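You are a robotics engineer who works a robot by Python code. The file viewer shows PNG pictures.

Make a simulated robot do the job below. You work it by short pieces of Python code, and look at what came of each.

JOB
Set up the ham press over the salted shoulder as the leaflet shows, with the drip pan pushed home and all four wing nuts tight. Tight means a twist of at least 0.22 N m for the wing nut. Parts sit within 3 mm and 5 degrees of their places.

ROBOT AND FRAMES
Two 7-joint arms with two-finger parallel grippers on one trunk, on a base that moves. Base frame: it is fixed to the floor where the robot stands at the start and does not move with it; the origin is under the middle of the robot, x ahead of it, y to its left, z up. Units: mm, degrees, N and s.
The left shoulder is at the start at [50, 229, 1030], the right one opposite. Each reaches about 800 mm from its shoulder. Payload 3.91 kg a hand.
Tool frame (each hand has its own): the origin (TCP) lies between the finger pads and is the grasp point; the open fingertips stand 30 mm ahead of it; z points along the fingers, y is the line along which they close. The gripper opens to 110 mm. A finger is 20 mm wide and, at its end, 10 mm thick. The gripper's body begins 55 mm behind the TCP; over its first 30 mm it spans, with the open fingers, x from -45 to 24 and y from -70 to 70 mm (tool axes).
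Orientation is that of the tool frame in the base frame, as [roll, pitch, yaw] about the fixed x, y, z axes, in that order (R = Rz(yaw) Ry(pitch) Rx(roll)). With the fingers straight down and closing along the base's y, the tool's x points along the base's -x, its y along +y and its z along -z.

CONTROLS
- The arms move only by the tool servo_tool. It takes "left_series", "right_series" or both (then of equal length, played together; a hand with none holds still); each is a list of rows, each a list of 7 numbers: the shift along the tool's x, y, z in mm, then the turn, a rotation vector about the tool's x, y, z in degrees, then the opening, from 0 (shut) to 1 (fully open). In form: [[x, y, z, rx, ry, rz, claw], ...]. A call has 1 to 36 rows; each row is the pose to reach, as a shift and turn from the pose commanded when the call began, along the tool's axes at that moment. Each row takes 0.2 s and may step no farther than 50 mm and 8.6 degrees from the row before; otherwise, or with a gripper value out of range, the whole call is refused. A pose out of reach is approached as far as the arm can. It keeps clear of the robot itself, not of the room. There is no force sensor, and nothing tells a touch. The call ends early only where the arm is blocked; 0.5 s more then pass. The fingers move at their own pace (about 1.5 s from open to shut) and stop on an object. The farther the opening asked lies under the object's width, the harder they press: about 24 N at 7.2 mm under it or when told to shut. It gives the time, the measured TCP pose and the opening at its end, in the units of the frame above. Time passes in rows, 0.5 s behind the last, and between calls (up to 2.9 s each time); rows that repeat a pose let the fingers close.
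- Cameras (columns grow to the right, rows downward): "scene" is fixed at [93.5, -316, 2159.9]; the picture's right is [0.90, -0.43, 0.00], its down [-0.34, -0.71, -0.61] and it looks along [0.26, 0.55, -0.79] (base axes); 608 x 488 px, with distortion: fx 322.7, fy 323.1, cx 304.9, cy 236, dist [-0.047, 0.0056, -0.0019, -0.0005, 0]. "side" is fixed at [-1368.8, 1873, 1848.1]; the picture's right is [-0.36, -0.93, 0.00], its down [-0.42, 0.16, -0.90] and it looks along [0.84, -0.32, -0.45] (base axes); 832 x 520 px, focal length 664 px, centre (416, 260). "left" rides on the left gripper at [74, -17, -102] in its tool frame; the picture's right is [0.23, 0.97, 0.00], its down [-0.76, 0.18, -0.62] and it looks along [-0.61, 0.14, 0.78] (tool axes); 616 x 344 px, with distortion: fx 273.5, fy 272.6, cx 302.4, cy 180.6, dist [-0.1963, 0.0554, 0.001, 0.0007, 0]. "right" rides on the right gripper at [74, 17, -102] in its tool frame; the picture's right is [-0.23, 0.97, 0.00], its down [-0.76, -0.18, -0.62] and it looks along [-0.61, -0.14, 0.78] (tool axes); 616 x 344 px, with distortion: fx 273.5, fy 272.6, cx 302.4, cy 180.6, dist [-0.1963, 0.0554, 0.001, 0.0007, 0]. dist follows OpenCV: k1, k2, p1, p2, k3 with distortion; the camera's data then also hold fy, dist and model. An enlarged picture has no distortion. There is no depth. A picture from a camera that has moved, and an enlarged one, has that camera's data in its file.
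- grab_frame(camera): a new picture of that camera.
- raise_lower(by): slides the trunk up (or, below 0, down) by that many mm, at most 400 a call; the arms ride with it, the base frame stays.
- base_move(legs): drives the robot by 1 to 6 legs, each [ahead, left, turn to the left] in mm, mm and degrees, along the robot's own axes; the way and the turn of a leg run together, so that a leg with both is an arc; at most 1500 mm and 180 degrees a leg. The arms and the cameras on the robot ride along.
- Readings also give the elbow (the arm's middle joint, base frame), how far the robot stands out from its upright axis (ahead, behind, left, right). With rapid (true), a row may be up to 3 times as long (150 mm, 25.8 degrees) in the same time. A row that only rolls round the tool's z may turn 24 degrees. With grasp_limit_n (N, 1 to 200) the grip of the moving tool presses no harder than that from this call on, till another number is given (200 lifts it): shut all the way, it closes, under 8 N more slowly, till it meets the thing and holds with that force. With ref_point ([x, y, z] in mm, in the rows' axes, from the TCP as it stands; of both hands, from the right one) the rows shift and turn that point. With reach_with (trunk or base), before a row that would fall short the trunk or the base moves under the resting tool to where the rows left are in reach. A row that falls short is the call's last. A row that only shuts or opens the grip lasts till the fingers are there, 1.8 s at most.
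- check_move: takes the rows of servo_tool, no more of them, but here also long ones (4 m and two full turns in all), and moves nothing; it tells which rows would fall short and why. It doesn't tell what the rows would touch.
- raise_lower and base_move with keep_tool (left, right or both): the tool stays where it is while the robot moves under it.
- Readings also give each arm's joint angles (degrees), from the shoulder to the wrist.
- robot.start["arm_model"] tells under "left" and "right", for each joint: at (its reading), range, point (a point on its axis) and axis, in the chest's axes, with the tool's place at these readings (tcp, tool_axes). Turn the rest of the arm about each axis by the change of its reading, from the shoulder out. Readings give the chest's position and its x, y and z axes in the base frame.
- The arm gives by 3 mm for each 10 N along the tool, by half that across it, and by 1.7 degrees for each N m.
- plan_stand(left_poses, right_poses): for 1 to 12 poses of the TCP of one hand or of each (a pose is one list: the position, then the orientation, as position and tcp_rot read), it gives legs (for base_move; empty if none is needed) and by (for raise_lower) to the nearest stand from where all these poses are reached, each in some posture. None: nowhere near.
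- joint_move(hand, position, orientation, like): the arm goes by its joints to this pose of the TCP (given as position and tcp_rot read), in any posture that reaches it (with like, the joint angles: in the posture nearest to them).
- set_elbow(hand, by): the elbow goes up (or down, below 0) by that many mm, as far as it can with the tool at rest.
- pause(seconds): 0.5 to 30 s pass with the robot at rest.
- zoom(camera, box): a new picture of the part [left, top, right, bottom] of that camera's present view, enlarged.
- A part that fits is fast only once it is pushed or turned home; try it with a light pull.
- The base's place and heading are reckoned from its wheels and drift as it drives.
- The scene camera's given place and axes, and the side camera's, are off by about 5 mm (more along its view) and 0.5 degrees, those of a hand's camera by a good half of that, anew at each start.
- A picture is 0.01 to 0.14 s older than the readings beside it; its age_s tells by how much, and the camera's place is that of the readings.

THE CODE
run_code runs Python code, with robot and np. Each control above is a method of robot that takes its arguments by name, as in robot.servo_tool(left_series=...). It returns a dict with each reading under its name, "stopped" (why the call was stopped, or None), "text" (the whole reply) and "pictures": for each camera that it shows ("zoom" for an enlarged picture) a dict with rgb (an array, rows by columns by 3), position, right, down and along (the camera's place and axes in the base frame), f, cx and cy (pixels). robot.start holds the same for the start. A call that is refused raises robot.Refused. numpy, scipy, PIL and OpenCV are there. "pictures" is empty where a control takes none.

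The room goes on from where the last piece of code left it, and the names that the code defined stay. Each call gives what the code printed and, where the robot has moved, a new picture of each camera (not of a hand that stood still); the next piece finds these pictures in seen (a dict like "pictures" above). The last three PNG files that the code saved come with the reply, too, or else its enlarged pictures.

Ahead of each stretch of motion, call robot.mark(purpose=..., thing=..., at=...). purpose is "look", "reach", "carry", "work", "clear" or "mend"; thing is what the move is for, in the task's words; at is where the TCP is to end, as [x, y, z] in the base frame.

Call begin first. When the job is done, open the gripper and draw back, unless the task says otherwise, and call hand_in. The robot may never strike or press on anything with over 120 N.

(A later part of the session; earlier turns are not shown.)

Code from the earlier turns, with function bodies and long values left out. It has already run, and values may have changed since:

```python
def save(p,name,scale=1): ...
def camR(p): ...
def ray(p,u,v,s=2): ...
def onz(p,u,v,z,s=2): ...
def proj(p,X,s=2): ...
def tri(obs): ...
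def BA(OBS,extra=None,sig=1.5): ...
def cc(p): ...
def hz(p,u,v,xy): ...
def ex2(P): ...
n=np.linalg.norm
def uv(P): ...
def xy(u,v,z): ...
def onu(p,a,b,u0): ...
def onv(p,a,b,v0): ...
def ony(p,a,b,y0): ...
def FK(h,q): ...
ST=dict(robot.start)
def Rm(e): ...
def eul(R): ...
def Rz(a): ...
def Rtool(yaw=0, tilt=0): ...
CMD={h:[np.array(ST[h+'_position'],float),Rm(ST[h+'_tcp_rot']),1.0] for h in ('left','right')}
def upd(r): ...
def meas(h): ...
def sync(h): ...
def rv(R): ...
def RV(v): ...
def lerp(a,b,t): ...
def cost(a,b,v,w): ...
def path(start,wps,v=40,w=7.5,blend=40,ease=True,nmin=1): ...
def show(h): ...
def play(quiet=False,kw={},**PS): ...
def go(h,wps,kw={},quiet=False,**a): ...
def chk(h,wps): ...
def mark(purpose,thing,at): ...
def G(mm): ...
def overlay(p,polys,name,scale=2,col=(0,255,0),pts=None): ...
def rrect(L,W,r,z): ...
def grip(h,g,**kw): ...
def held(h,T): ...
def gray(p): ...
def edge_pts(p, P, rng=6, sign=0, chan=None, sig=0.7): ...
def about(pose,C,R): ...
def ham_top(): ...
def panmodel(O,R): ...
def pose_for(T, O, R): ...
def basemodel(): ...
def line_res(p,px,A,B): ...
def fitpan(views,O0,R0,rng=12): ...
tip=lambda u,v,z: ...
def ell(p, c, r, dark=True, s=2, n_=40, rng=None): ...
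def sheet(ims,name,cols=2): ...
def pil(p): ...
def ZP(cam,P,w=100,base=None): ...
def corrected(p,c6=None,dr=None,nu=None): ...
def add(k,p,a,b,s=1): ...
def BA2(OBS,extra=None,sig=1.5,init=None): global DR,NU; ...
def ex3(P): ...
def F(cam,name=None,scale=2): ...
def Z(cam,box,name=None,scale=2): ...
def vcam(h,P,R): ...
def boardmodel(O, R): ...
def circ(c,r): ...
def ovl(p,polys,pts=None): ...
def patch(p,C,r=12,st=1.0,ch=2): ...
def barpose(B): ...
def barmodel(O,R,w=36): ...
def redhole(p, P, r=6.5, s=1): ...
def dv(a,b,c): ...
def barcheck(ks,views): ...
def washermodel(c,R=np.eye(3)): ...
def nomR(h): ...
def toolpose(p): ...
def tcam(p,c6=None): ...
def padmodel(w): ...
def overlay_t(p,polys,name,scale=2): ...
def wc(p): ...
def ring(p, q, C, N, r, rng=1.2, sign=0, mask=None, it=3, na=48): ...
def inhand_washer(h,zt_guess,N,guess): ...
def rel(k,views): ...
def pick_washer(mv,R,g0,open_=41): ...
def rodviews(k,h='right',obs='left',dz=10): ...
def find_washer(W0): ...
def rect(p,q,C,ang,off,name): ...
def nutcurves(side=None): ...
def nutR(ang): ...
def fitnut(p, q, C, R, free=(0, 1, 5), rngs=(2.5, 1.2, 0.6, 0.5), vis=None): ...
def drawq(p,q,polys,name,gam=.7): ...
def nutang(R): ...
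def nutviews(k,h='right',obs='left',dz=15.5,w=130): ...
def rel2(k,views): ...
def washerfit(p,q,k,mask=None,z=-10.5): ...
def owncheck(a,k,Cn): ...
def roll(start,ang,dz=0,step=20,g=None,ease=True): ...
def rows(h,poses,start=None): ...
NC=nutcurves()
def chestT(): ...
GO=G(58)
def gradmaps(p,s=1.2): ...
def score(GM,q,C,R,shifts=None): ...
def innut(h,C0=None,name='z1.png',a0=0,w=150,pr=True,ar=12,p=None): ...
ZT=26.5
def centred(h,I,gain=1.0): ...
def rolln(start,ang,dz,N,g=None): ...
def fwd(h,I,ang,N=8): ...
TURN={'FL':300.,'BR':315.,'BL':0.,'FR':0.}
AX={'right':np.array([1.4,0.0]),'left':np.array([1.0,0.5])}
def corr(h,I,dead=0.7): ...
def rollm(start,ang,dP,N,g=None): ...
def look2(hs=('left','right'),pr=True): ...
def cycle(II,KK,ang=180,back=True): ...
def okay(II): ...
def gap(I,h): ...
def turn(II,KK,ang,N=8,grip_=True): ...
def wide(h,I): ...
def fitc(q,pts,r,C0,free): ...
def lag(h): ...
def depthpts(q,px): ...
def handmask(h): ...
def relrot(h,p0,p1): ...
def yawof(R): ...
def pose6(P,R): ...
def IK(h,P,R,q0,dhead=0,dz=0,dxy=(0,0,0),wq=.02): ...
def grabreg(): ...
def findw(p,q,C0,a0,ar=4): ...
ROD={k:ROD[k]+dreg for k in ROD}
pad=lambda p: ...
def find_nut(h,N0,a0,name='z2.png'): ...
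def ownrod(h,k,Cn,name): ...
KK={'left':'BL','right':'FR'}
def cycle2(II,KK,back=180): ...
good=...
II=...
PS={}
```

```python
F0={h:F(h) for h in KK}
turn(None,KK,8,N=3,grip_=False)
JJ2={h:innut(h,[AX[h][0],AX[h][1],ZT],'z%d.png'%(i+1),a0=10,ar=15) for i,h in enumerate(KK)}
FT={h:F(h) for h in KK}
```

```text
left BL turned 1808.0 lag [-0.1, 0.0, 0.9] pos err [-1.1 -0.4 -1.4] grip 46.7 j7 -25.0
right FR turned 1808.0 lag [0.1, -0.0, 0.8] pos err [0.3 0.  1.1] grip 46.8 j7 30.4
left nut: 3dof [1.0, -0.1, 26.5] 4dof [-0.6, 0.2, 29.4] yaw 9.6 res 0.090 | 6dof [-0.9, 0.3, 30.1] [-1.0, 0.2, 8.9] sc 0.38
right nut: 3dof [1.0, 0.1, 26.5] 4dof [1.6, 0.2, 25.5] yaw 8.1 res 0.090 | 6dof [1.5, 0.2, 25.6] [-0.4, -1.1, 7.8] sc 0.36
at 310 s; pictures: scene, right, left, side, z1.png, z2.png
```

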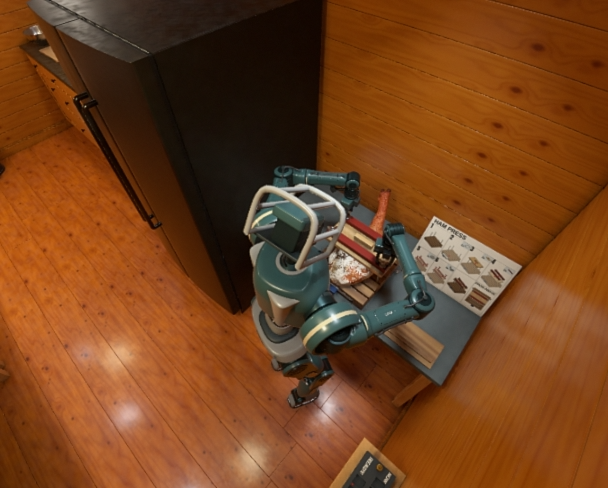

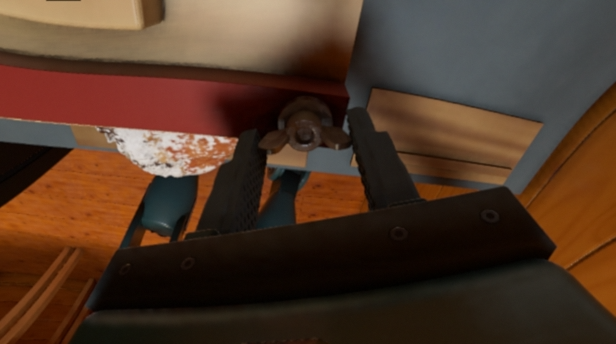

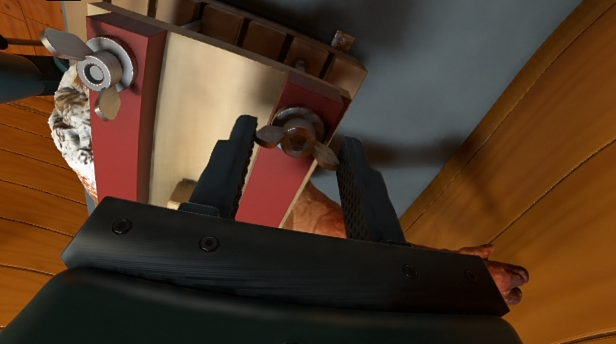

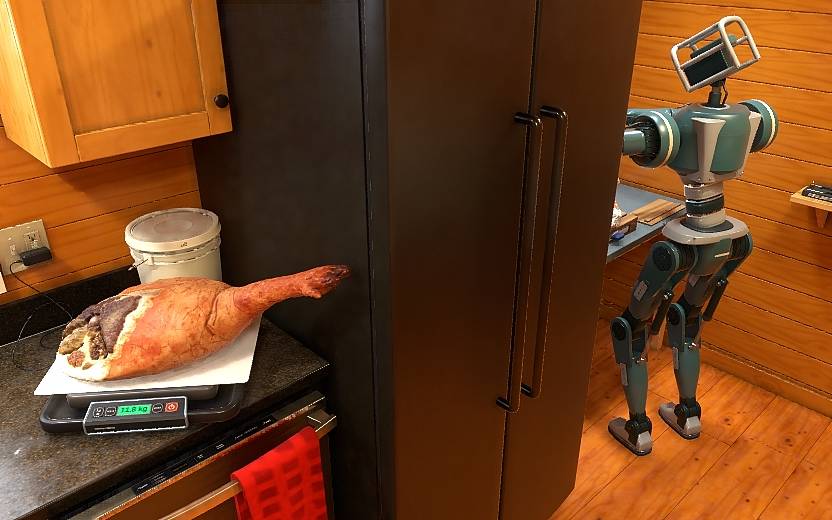

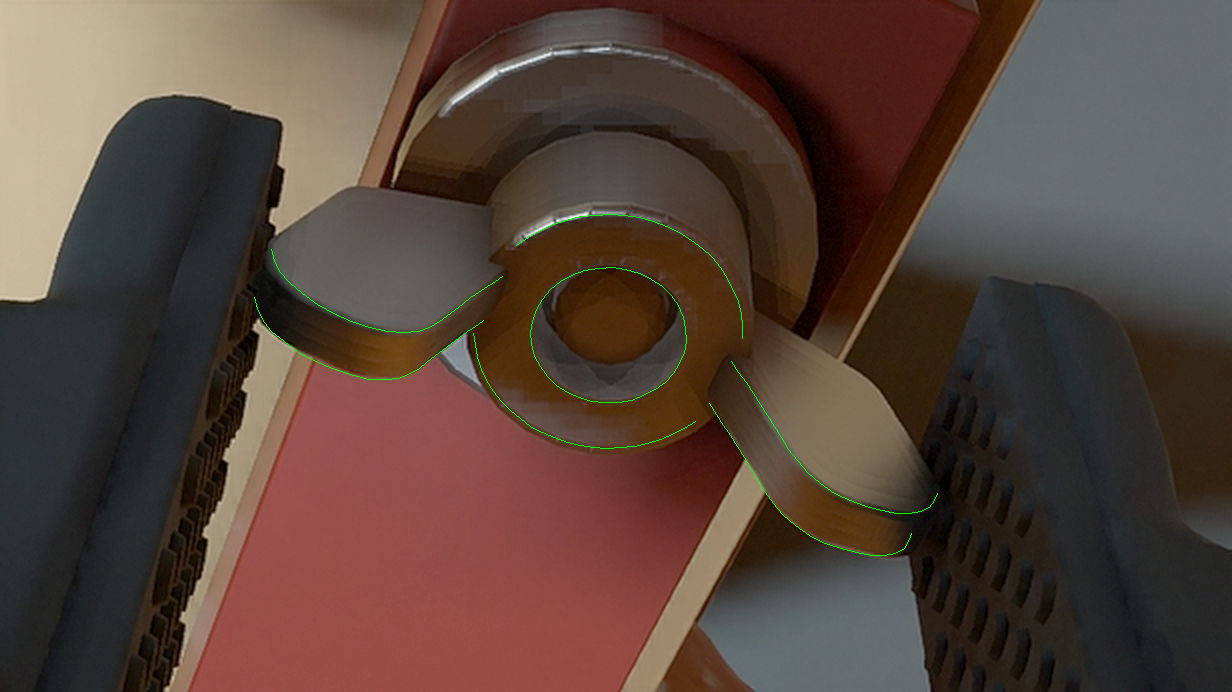

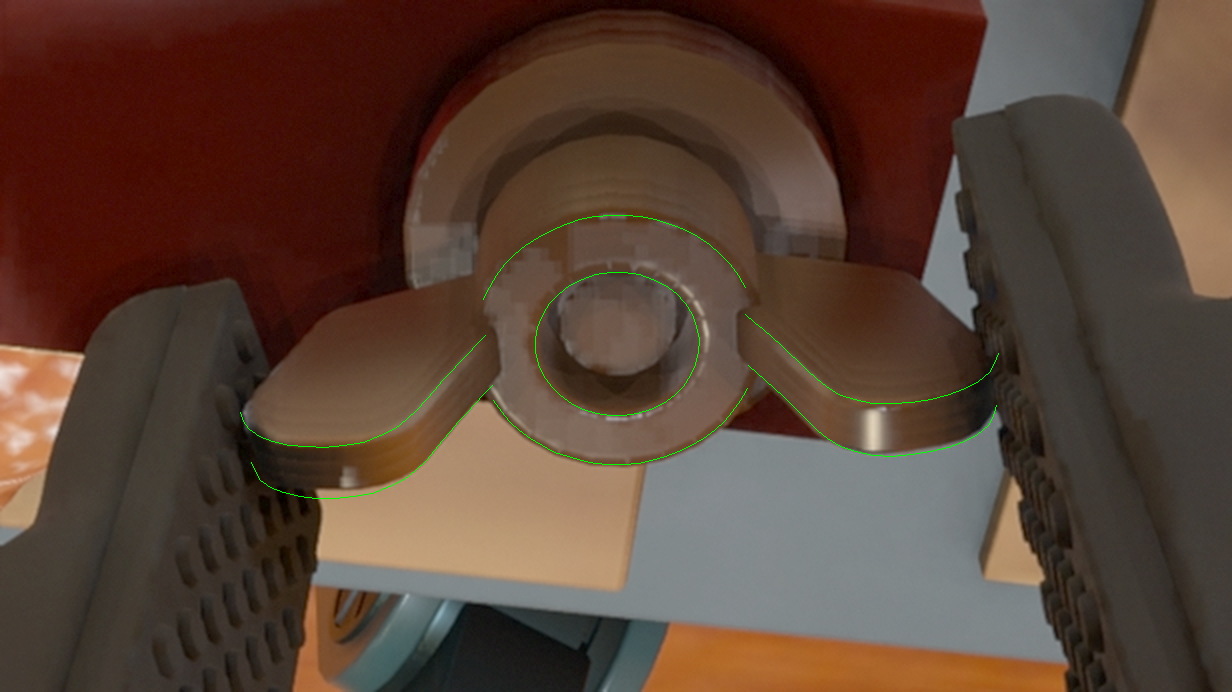

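```python
mark('clear','third and fourth wing nuts',CMD['right'][0])
play(quiet=True,**{h:[CMD[h][:2]+[G(60)]] for h in KK})
FO={h:F(h) for h in KK}
for h in KK:
    x=relrot(h,FT[h],FO[h]); print(h,'released lag',lag(h),'j7',ST[h+'_joint angles'][6],'twist about %.2f N m'%(x[5]/1.7))
JJ3={h:innut(h,[AX[h][0],AX[h][1],ZT],None,a0=8,ar=9) for i,h in enumerate(KK)}
b=F('left'); p=ZP('left',ROD['FL']-[0,0,2],130,b); q=wc(p); C,R,res=findw(p,q,ROD['FL']+[0,0,3.4],10-1501.5%180+180*0,ar=10); print('FL',uv(C-ROD['FL']),nutang(R),res); drawq(p,q,[C+c@R.T for c in NC],'z1.png')
p=ZP('scene',ROD['FR']+dv(40,90,-60),130); drawq(p,cc(p),[],'z2.png',.75)
```

```text
left moved [-0.21, -0.12, -0.72] turned [-0.039, -0.03, 0.965] n 131 res 0.16
left released lag [-0.1, -0.1, -0.1] j7 -25.9 twist about 0.57 N m
right moved [-0.01, -0.16, 0.13] turned [0.04, 0.008, 1.026] n 99 res 0.15
right released lag [0.1, 0.0, -0.2] j7 31.3 twist about 0.60 N m
left nut: 3dof [1.7, -0.1, 26.5] 4dof [0.1, 0.3, 29.4] yaw 8.6 res 0.076 | 6dof [0.5, 0.0, 28.3] [0.8, -1.6, 9.1] sc 0.38
right nut: 3dof [1.0, 0.2, 26.5] 4dof [1.2, 0.2, 26.1] yaw 7.5 res 0.104 | 6dof [1.0, 0.2, 26.4] [-0.3, -1.6, 7.1] sc 0.36
FL [1.8 0.9 3.4] -50.07895364875759 0.08273864046857979
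at 311 s; pictures: scene, right, left, side, z1.png, z2.png
```

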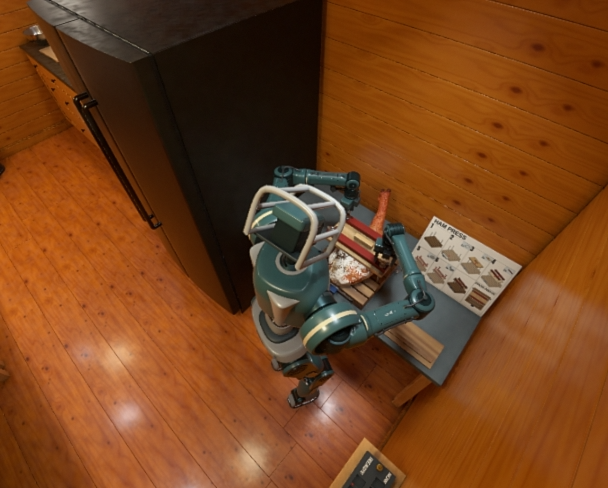

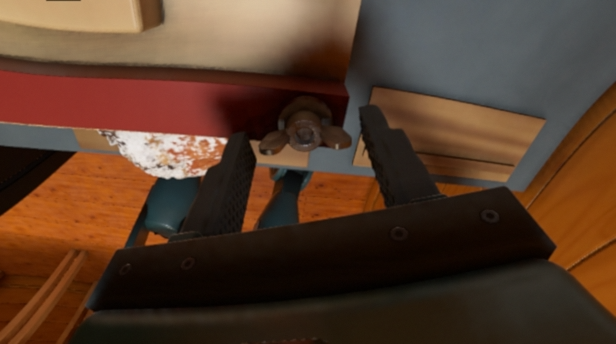

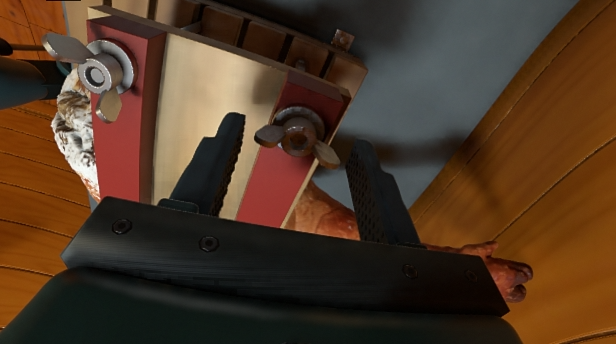

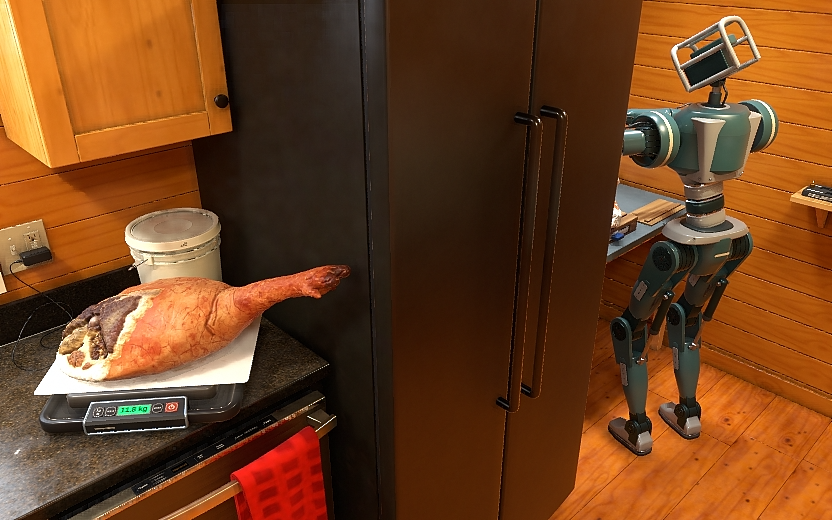

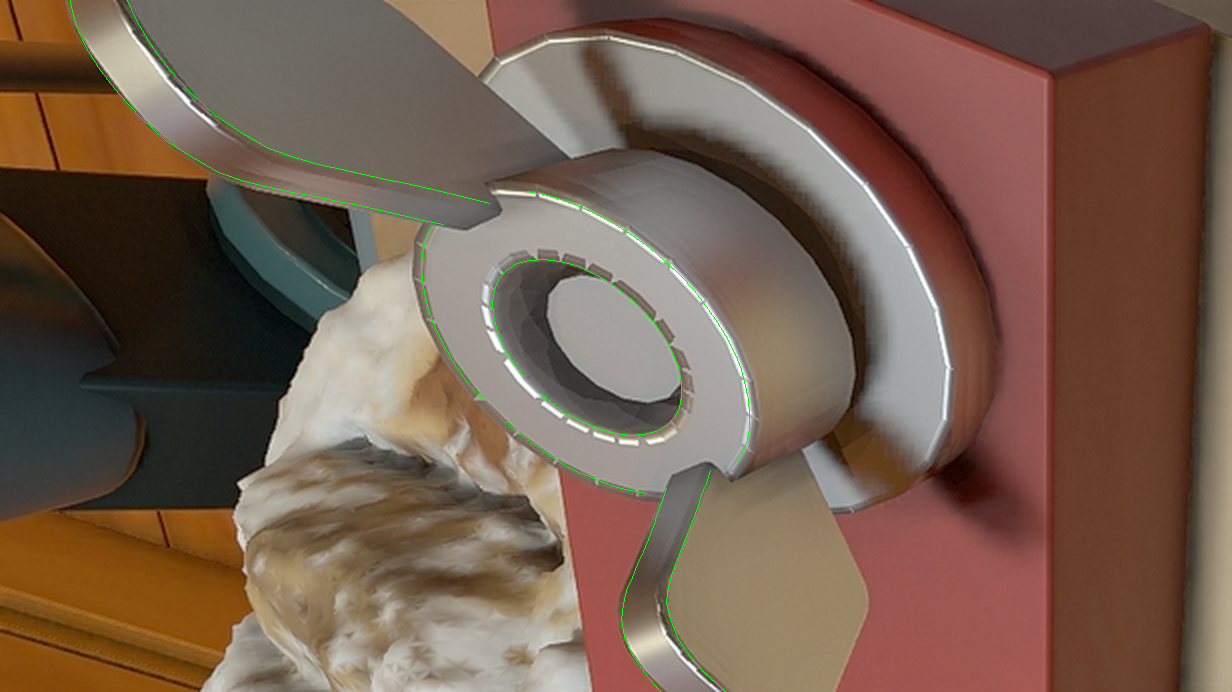

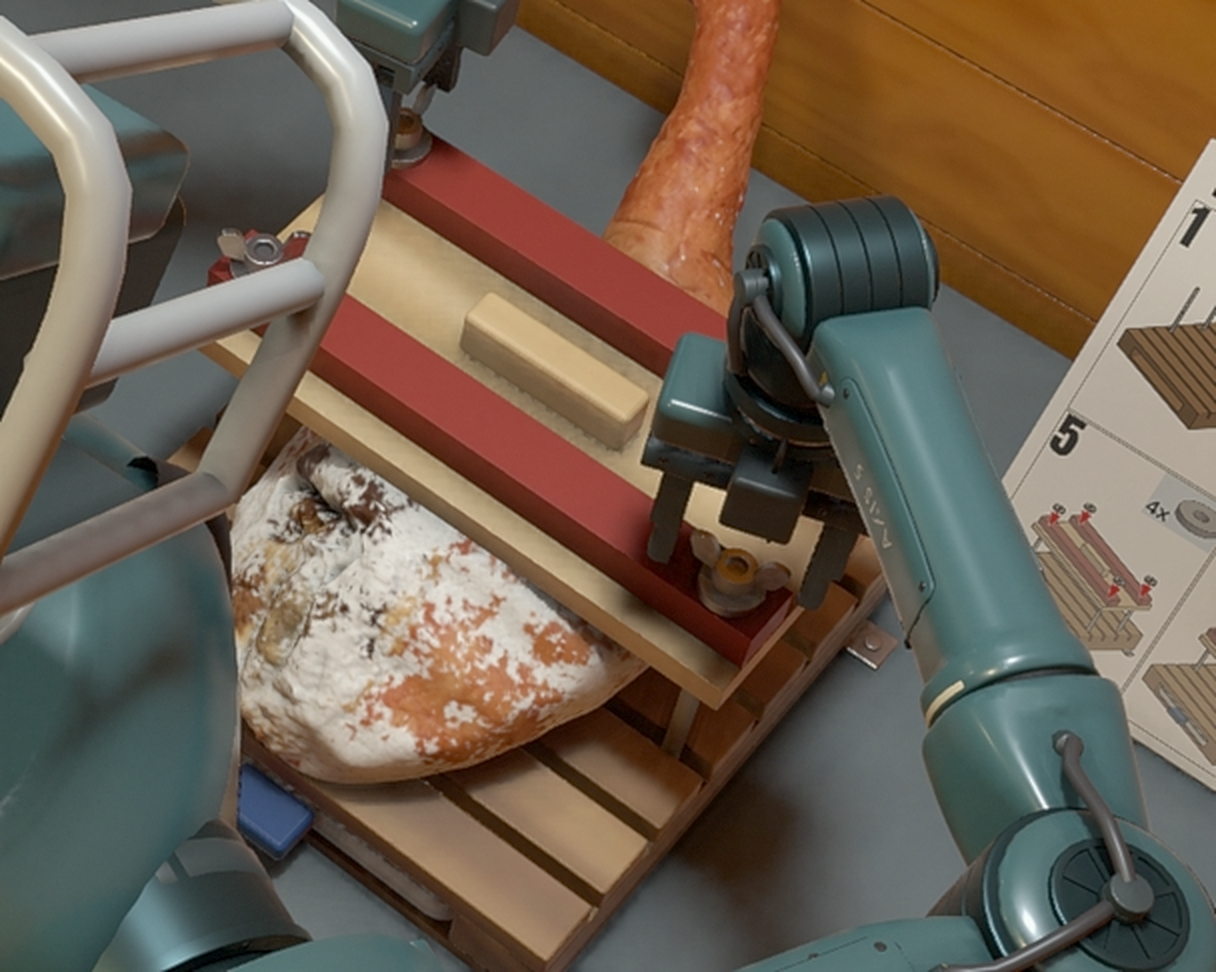

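```python
PL0,RL0,_=CMD['left']; PR0,RR0,_=CMD['right']
wl=[(PL0+[0,0,55],RL0,G(70)),(xy(840,290,1135),RL0,1.)]; wr=[(PR0+[0,0,55],RR0,G(70)),(xy(715,-170,1135),RR0,1.)]
psL=path(CMD['left'],wl,v=35,blend=25); psR=path(CMD['right'],wr,v=35,blend=25); N_=max(len(psL),len(psR))
print(robot.check_move(left_series=rows('left',pad(psL)),right_series=rows('right',pad(psR)))['text'])
mark('clear','ham press',wr[-1][0])
play(left=psL,right=psR)
b=F('scene'); p=ZP('scene',xy(800,50,930),120,b); drawq(p,cc(p),[],'z1.png',.8)
p=ZP('scene',xy(615,40,790),50,b); drawq(p,cc(p),[],'z2.png',.6)
p=ZP('scene',ROD['BR'],45,b); q=cc(p); C,R,res=findw(p,q,ROD['BR']+[0,0,3.4],-58.7,ar=8); print('BR',nutang(R),res); drawq(p,q,[C+c@R.T for c in NC],'z3.png')
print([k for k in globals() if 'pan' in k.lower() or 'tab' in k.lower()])
```

```text
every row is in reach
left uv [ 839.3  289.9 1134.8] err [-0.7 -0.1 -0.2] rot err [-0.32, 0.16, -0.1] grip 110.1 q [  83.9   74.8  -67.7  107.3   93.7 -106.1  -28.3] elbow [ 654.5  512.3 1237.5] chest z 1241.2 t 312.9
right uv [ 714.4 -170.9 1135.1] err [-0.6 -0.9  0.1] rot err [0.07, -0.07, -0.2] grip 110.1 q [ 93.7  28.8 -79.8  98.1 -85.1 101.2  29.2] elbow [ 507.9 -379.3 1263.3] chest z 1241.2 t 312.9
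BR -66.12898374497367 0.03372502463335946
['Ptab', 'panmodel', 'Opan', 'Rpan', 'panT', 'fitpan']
at 313 s; pictures: scene, right, left, side, z1.png, z2.png, z3.png
```

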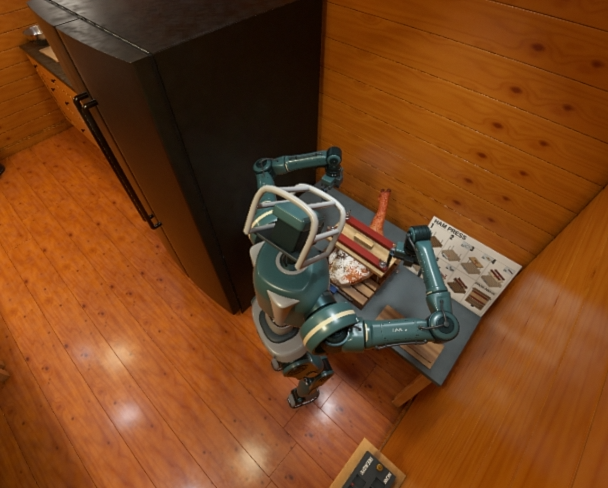

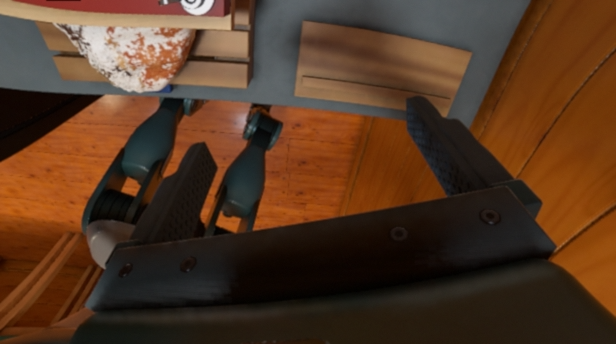

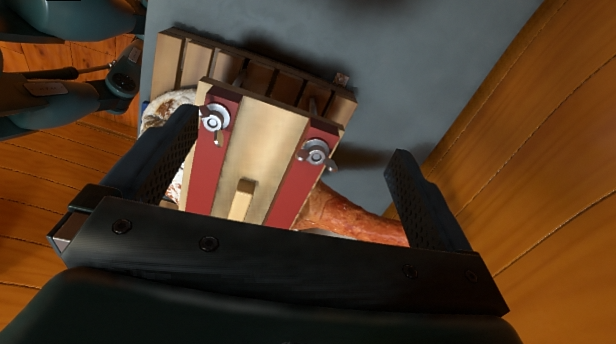

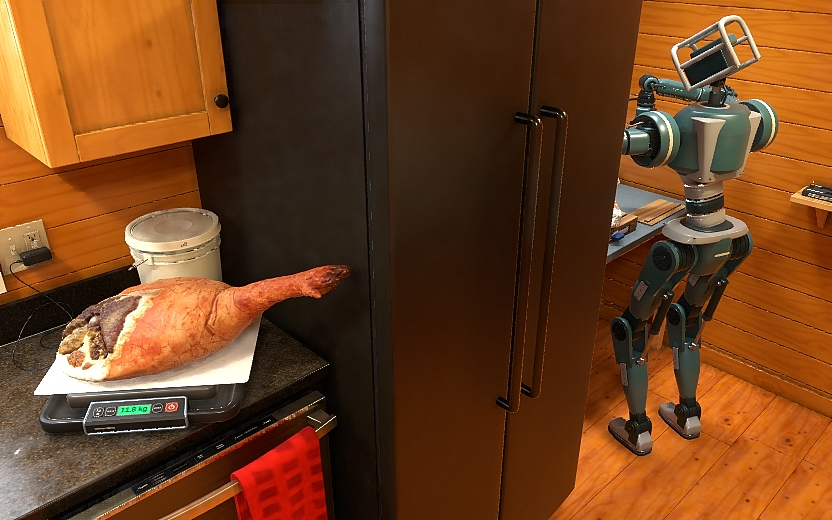

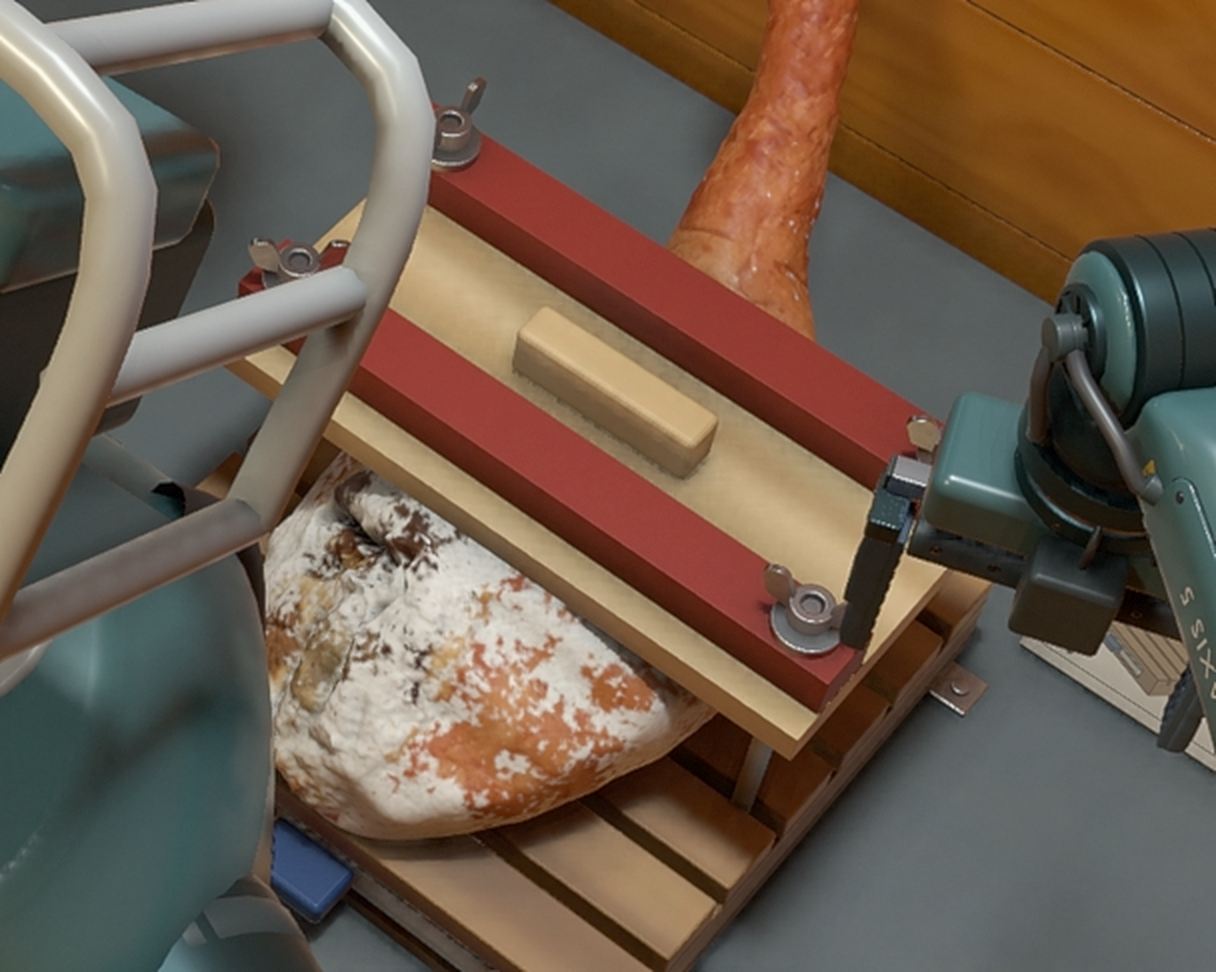

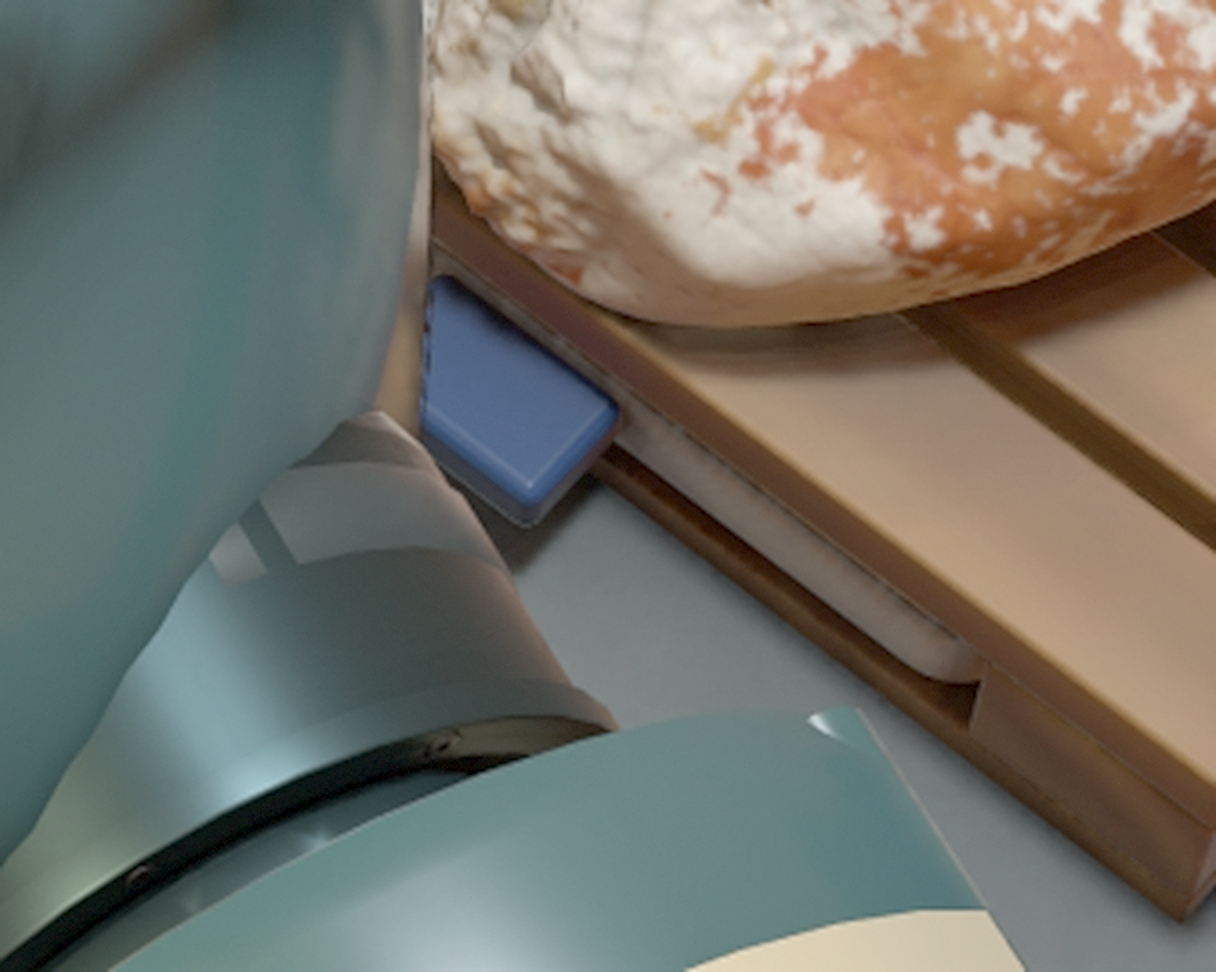

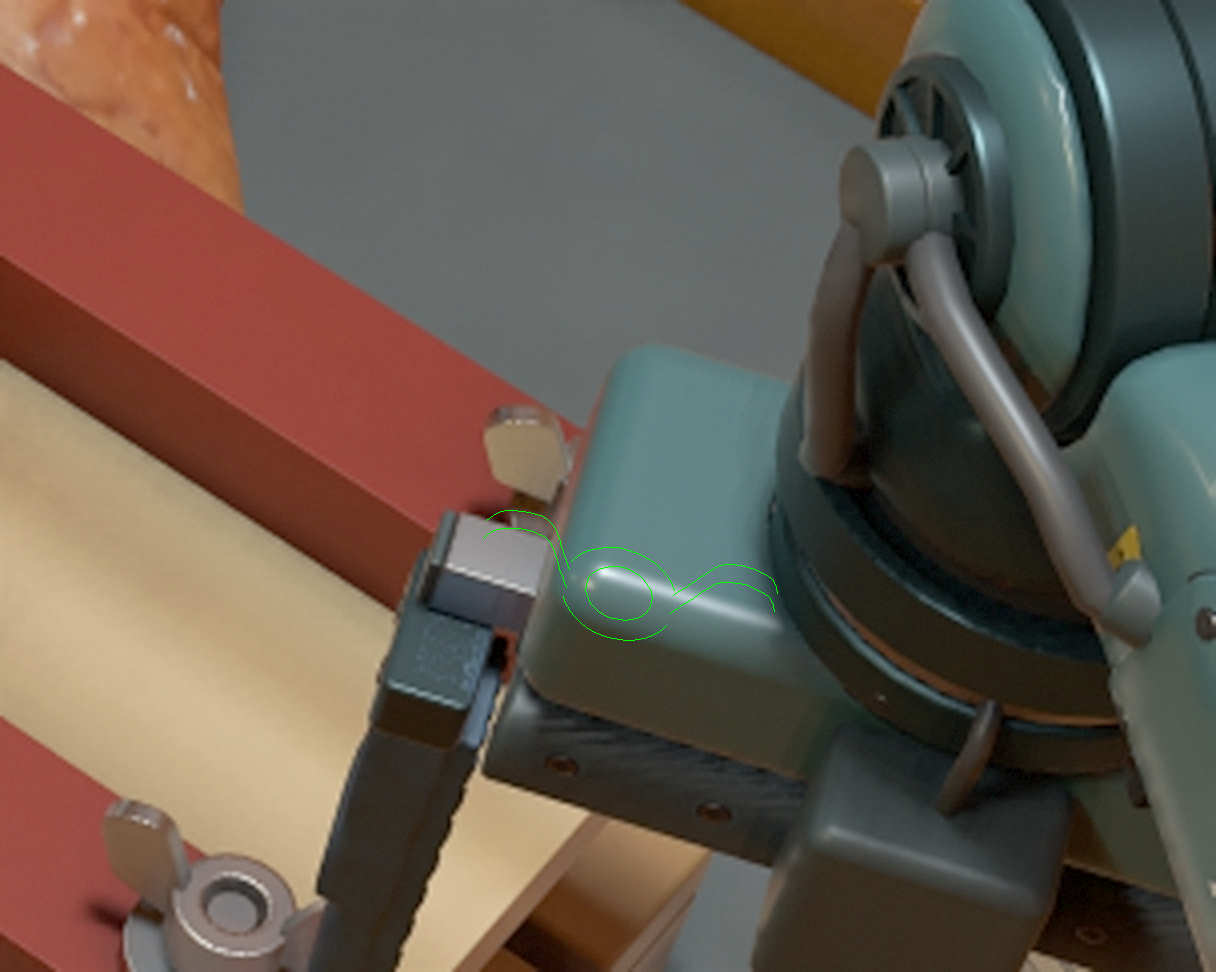

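```python
p=ZP('scene',(ROD['BR']+ROD['FR'])/2,45,b); q=cc(p)
aFR=yawof(CMD['right'][1])+90-7.5
Cf,Rf,res=findw(p,q,ROD['FR']+[0,0,3.4],aFR,ar=4); print('FR',uv(Cf-ROD['FR']),nutang(Rf),'expected',aFR,res)
Cb=ROD['BR']+(Cf-ROD['FR'])
drawq(p,q,[Cf+c@Rf.T for c in NC]+[Cb+c@nutR(-58.7).T for c in NC],'z1.png',.8)
```

```text
FR [ 1.4 -1.4  3.4] -76.83672505252626 expected -77.50000000000003 0.04766861896339838
at 313 s; pictures: z1.png
```

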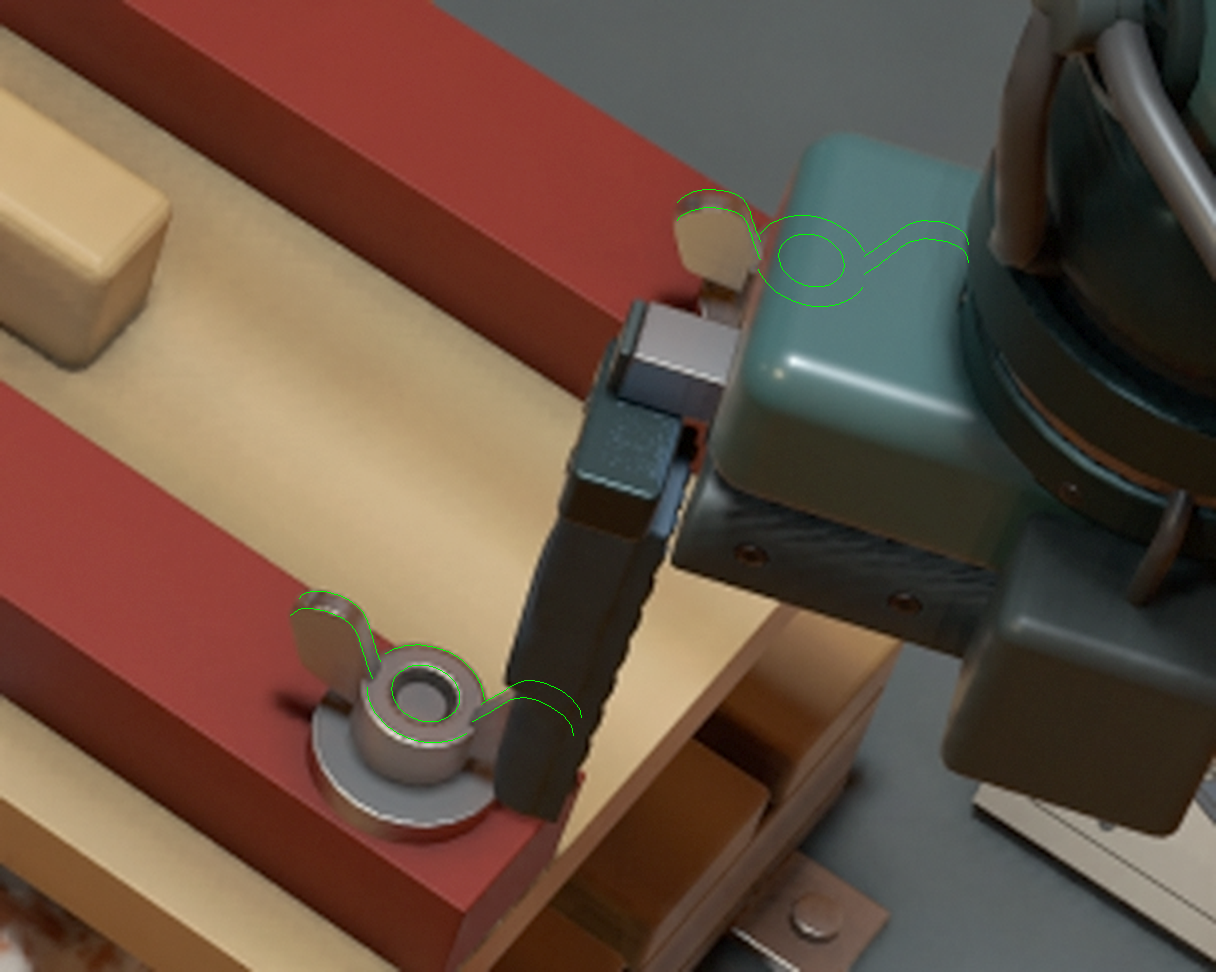

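Request:
hand_in()

```text
Handed in.
```

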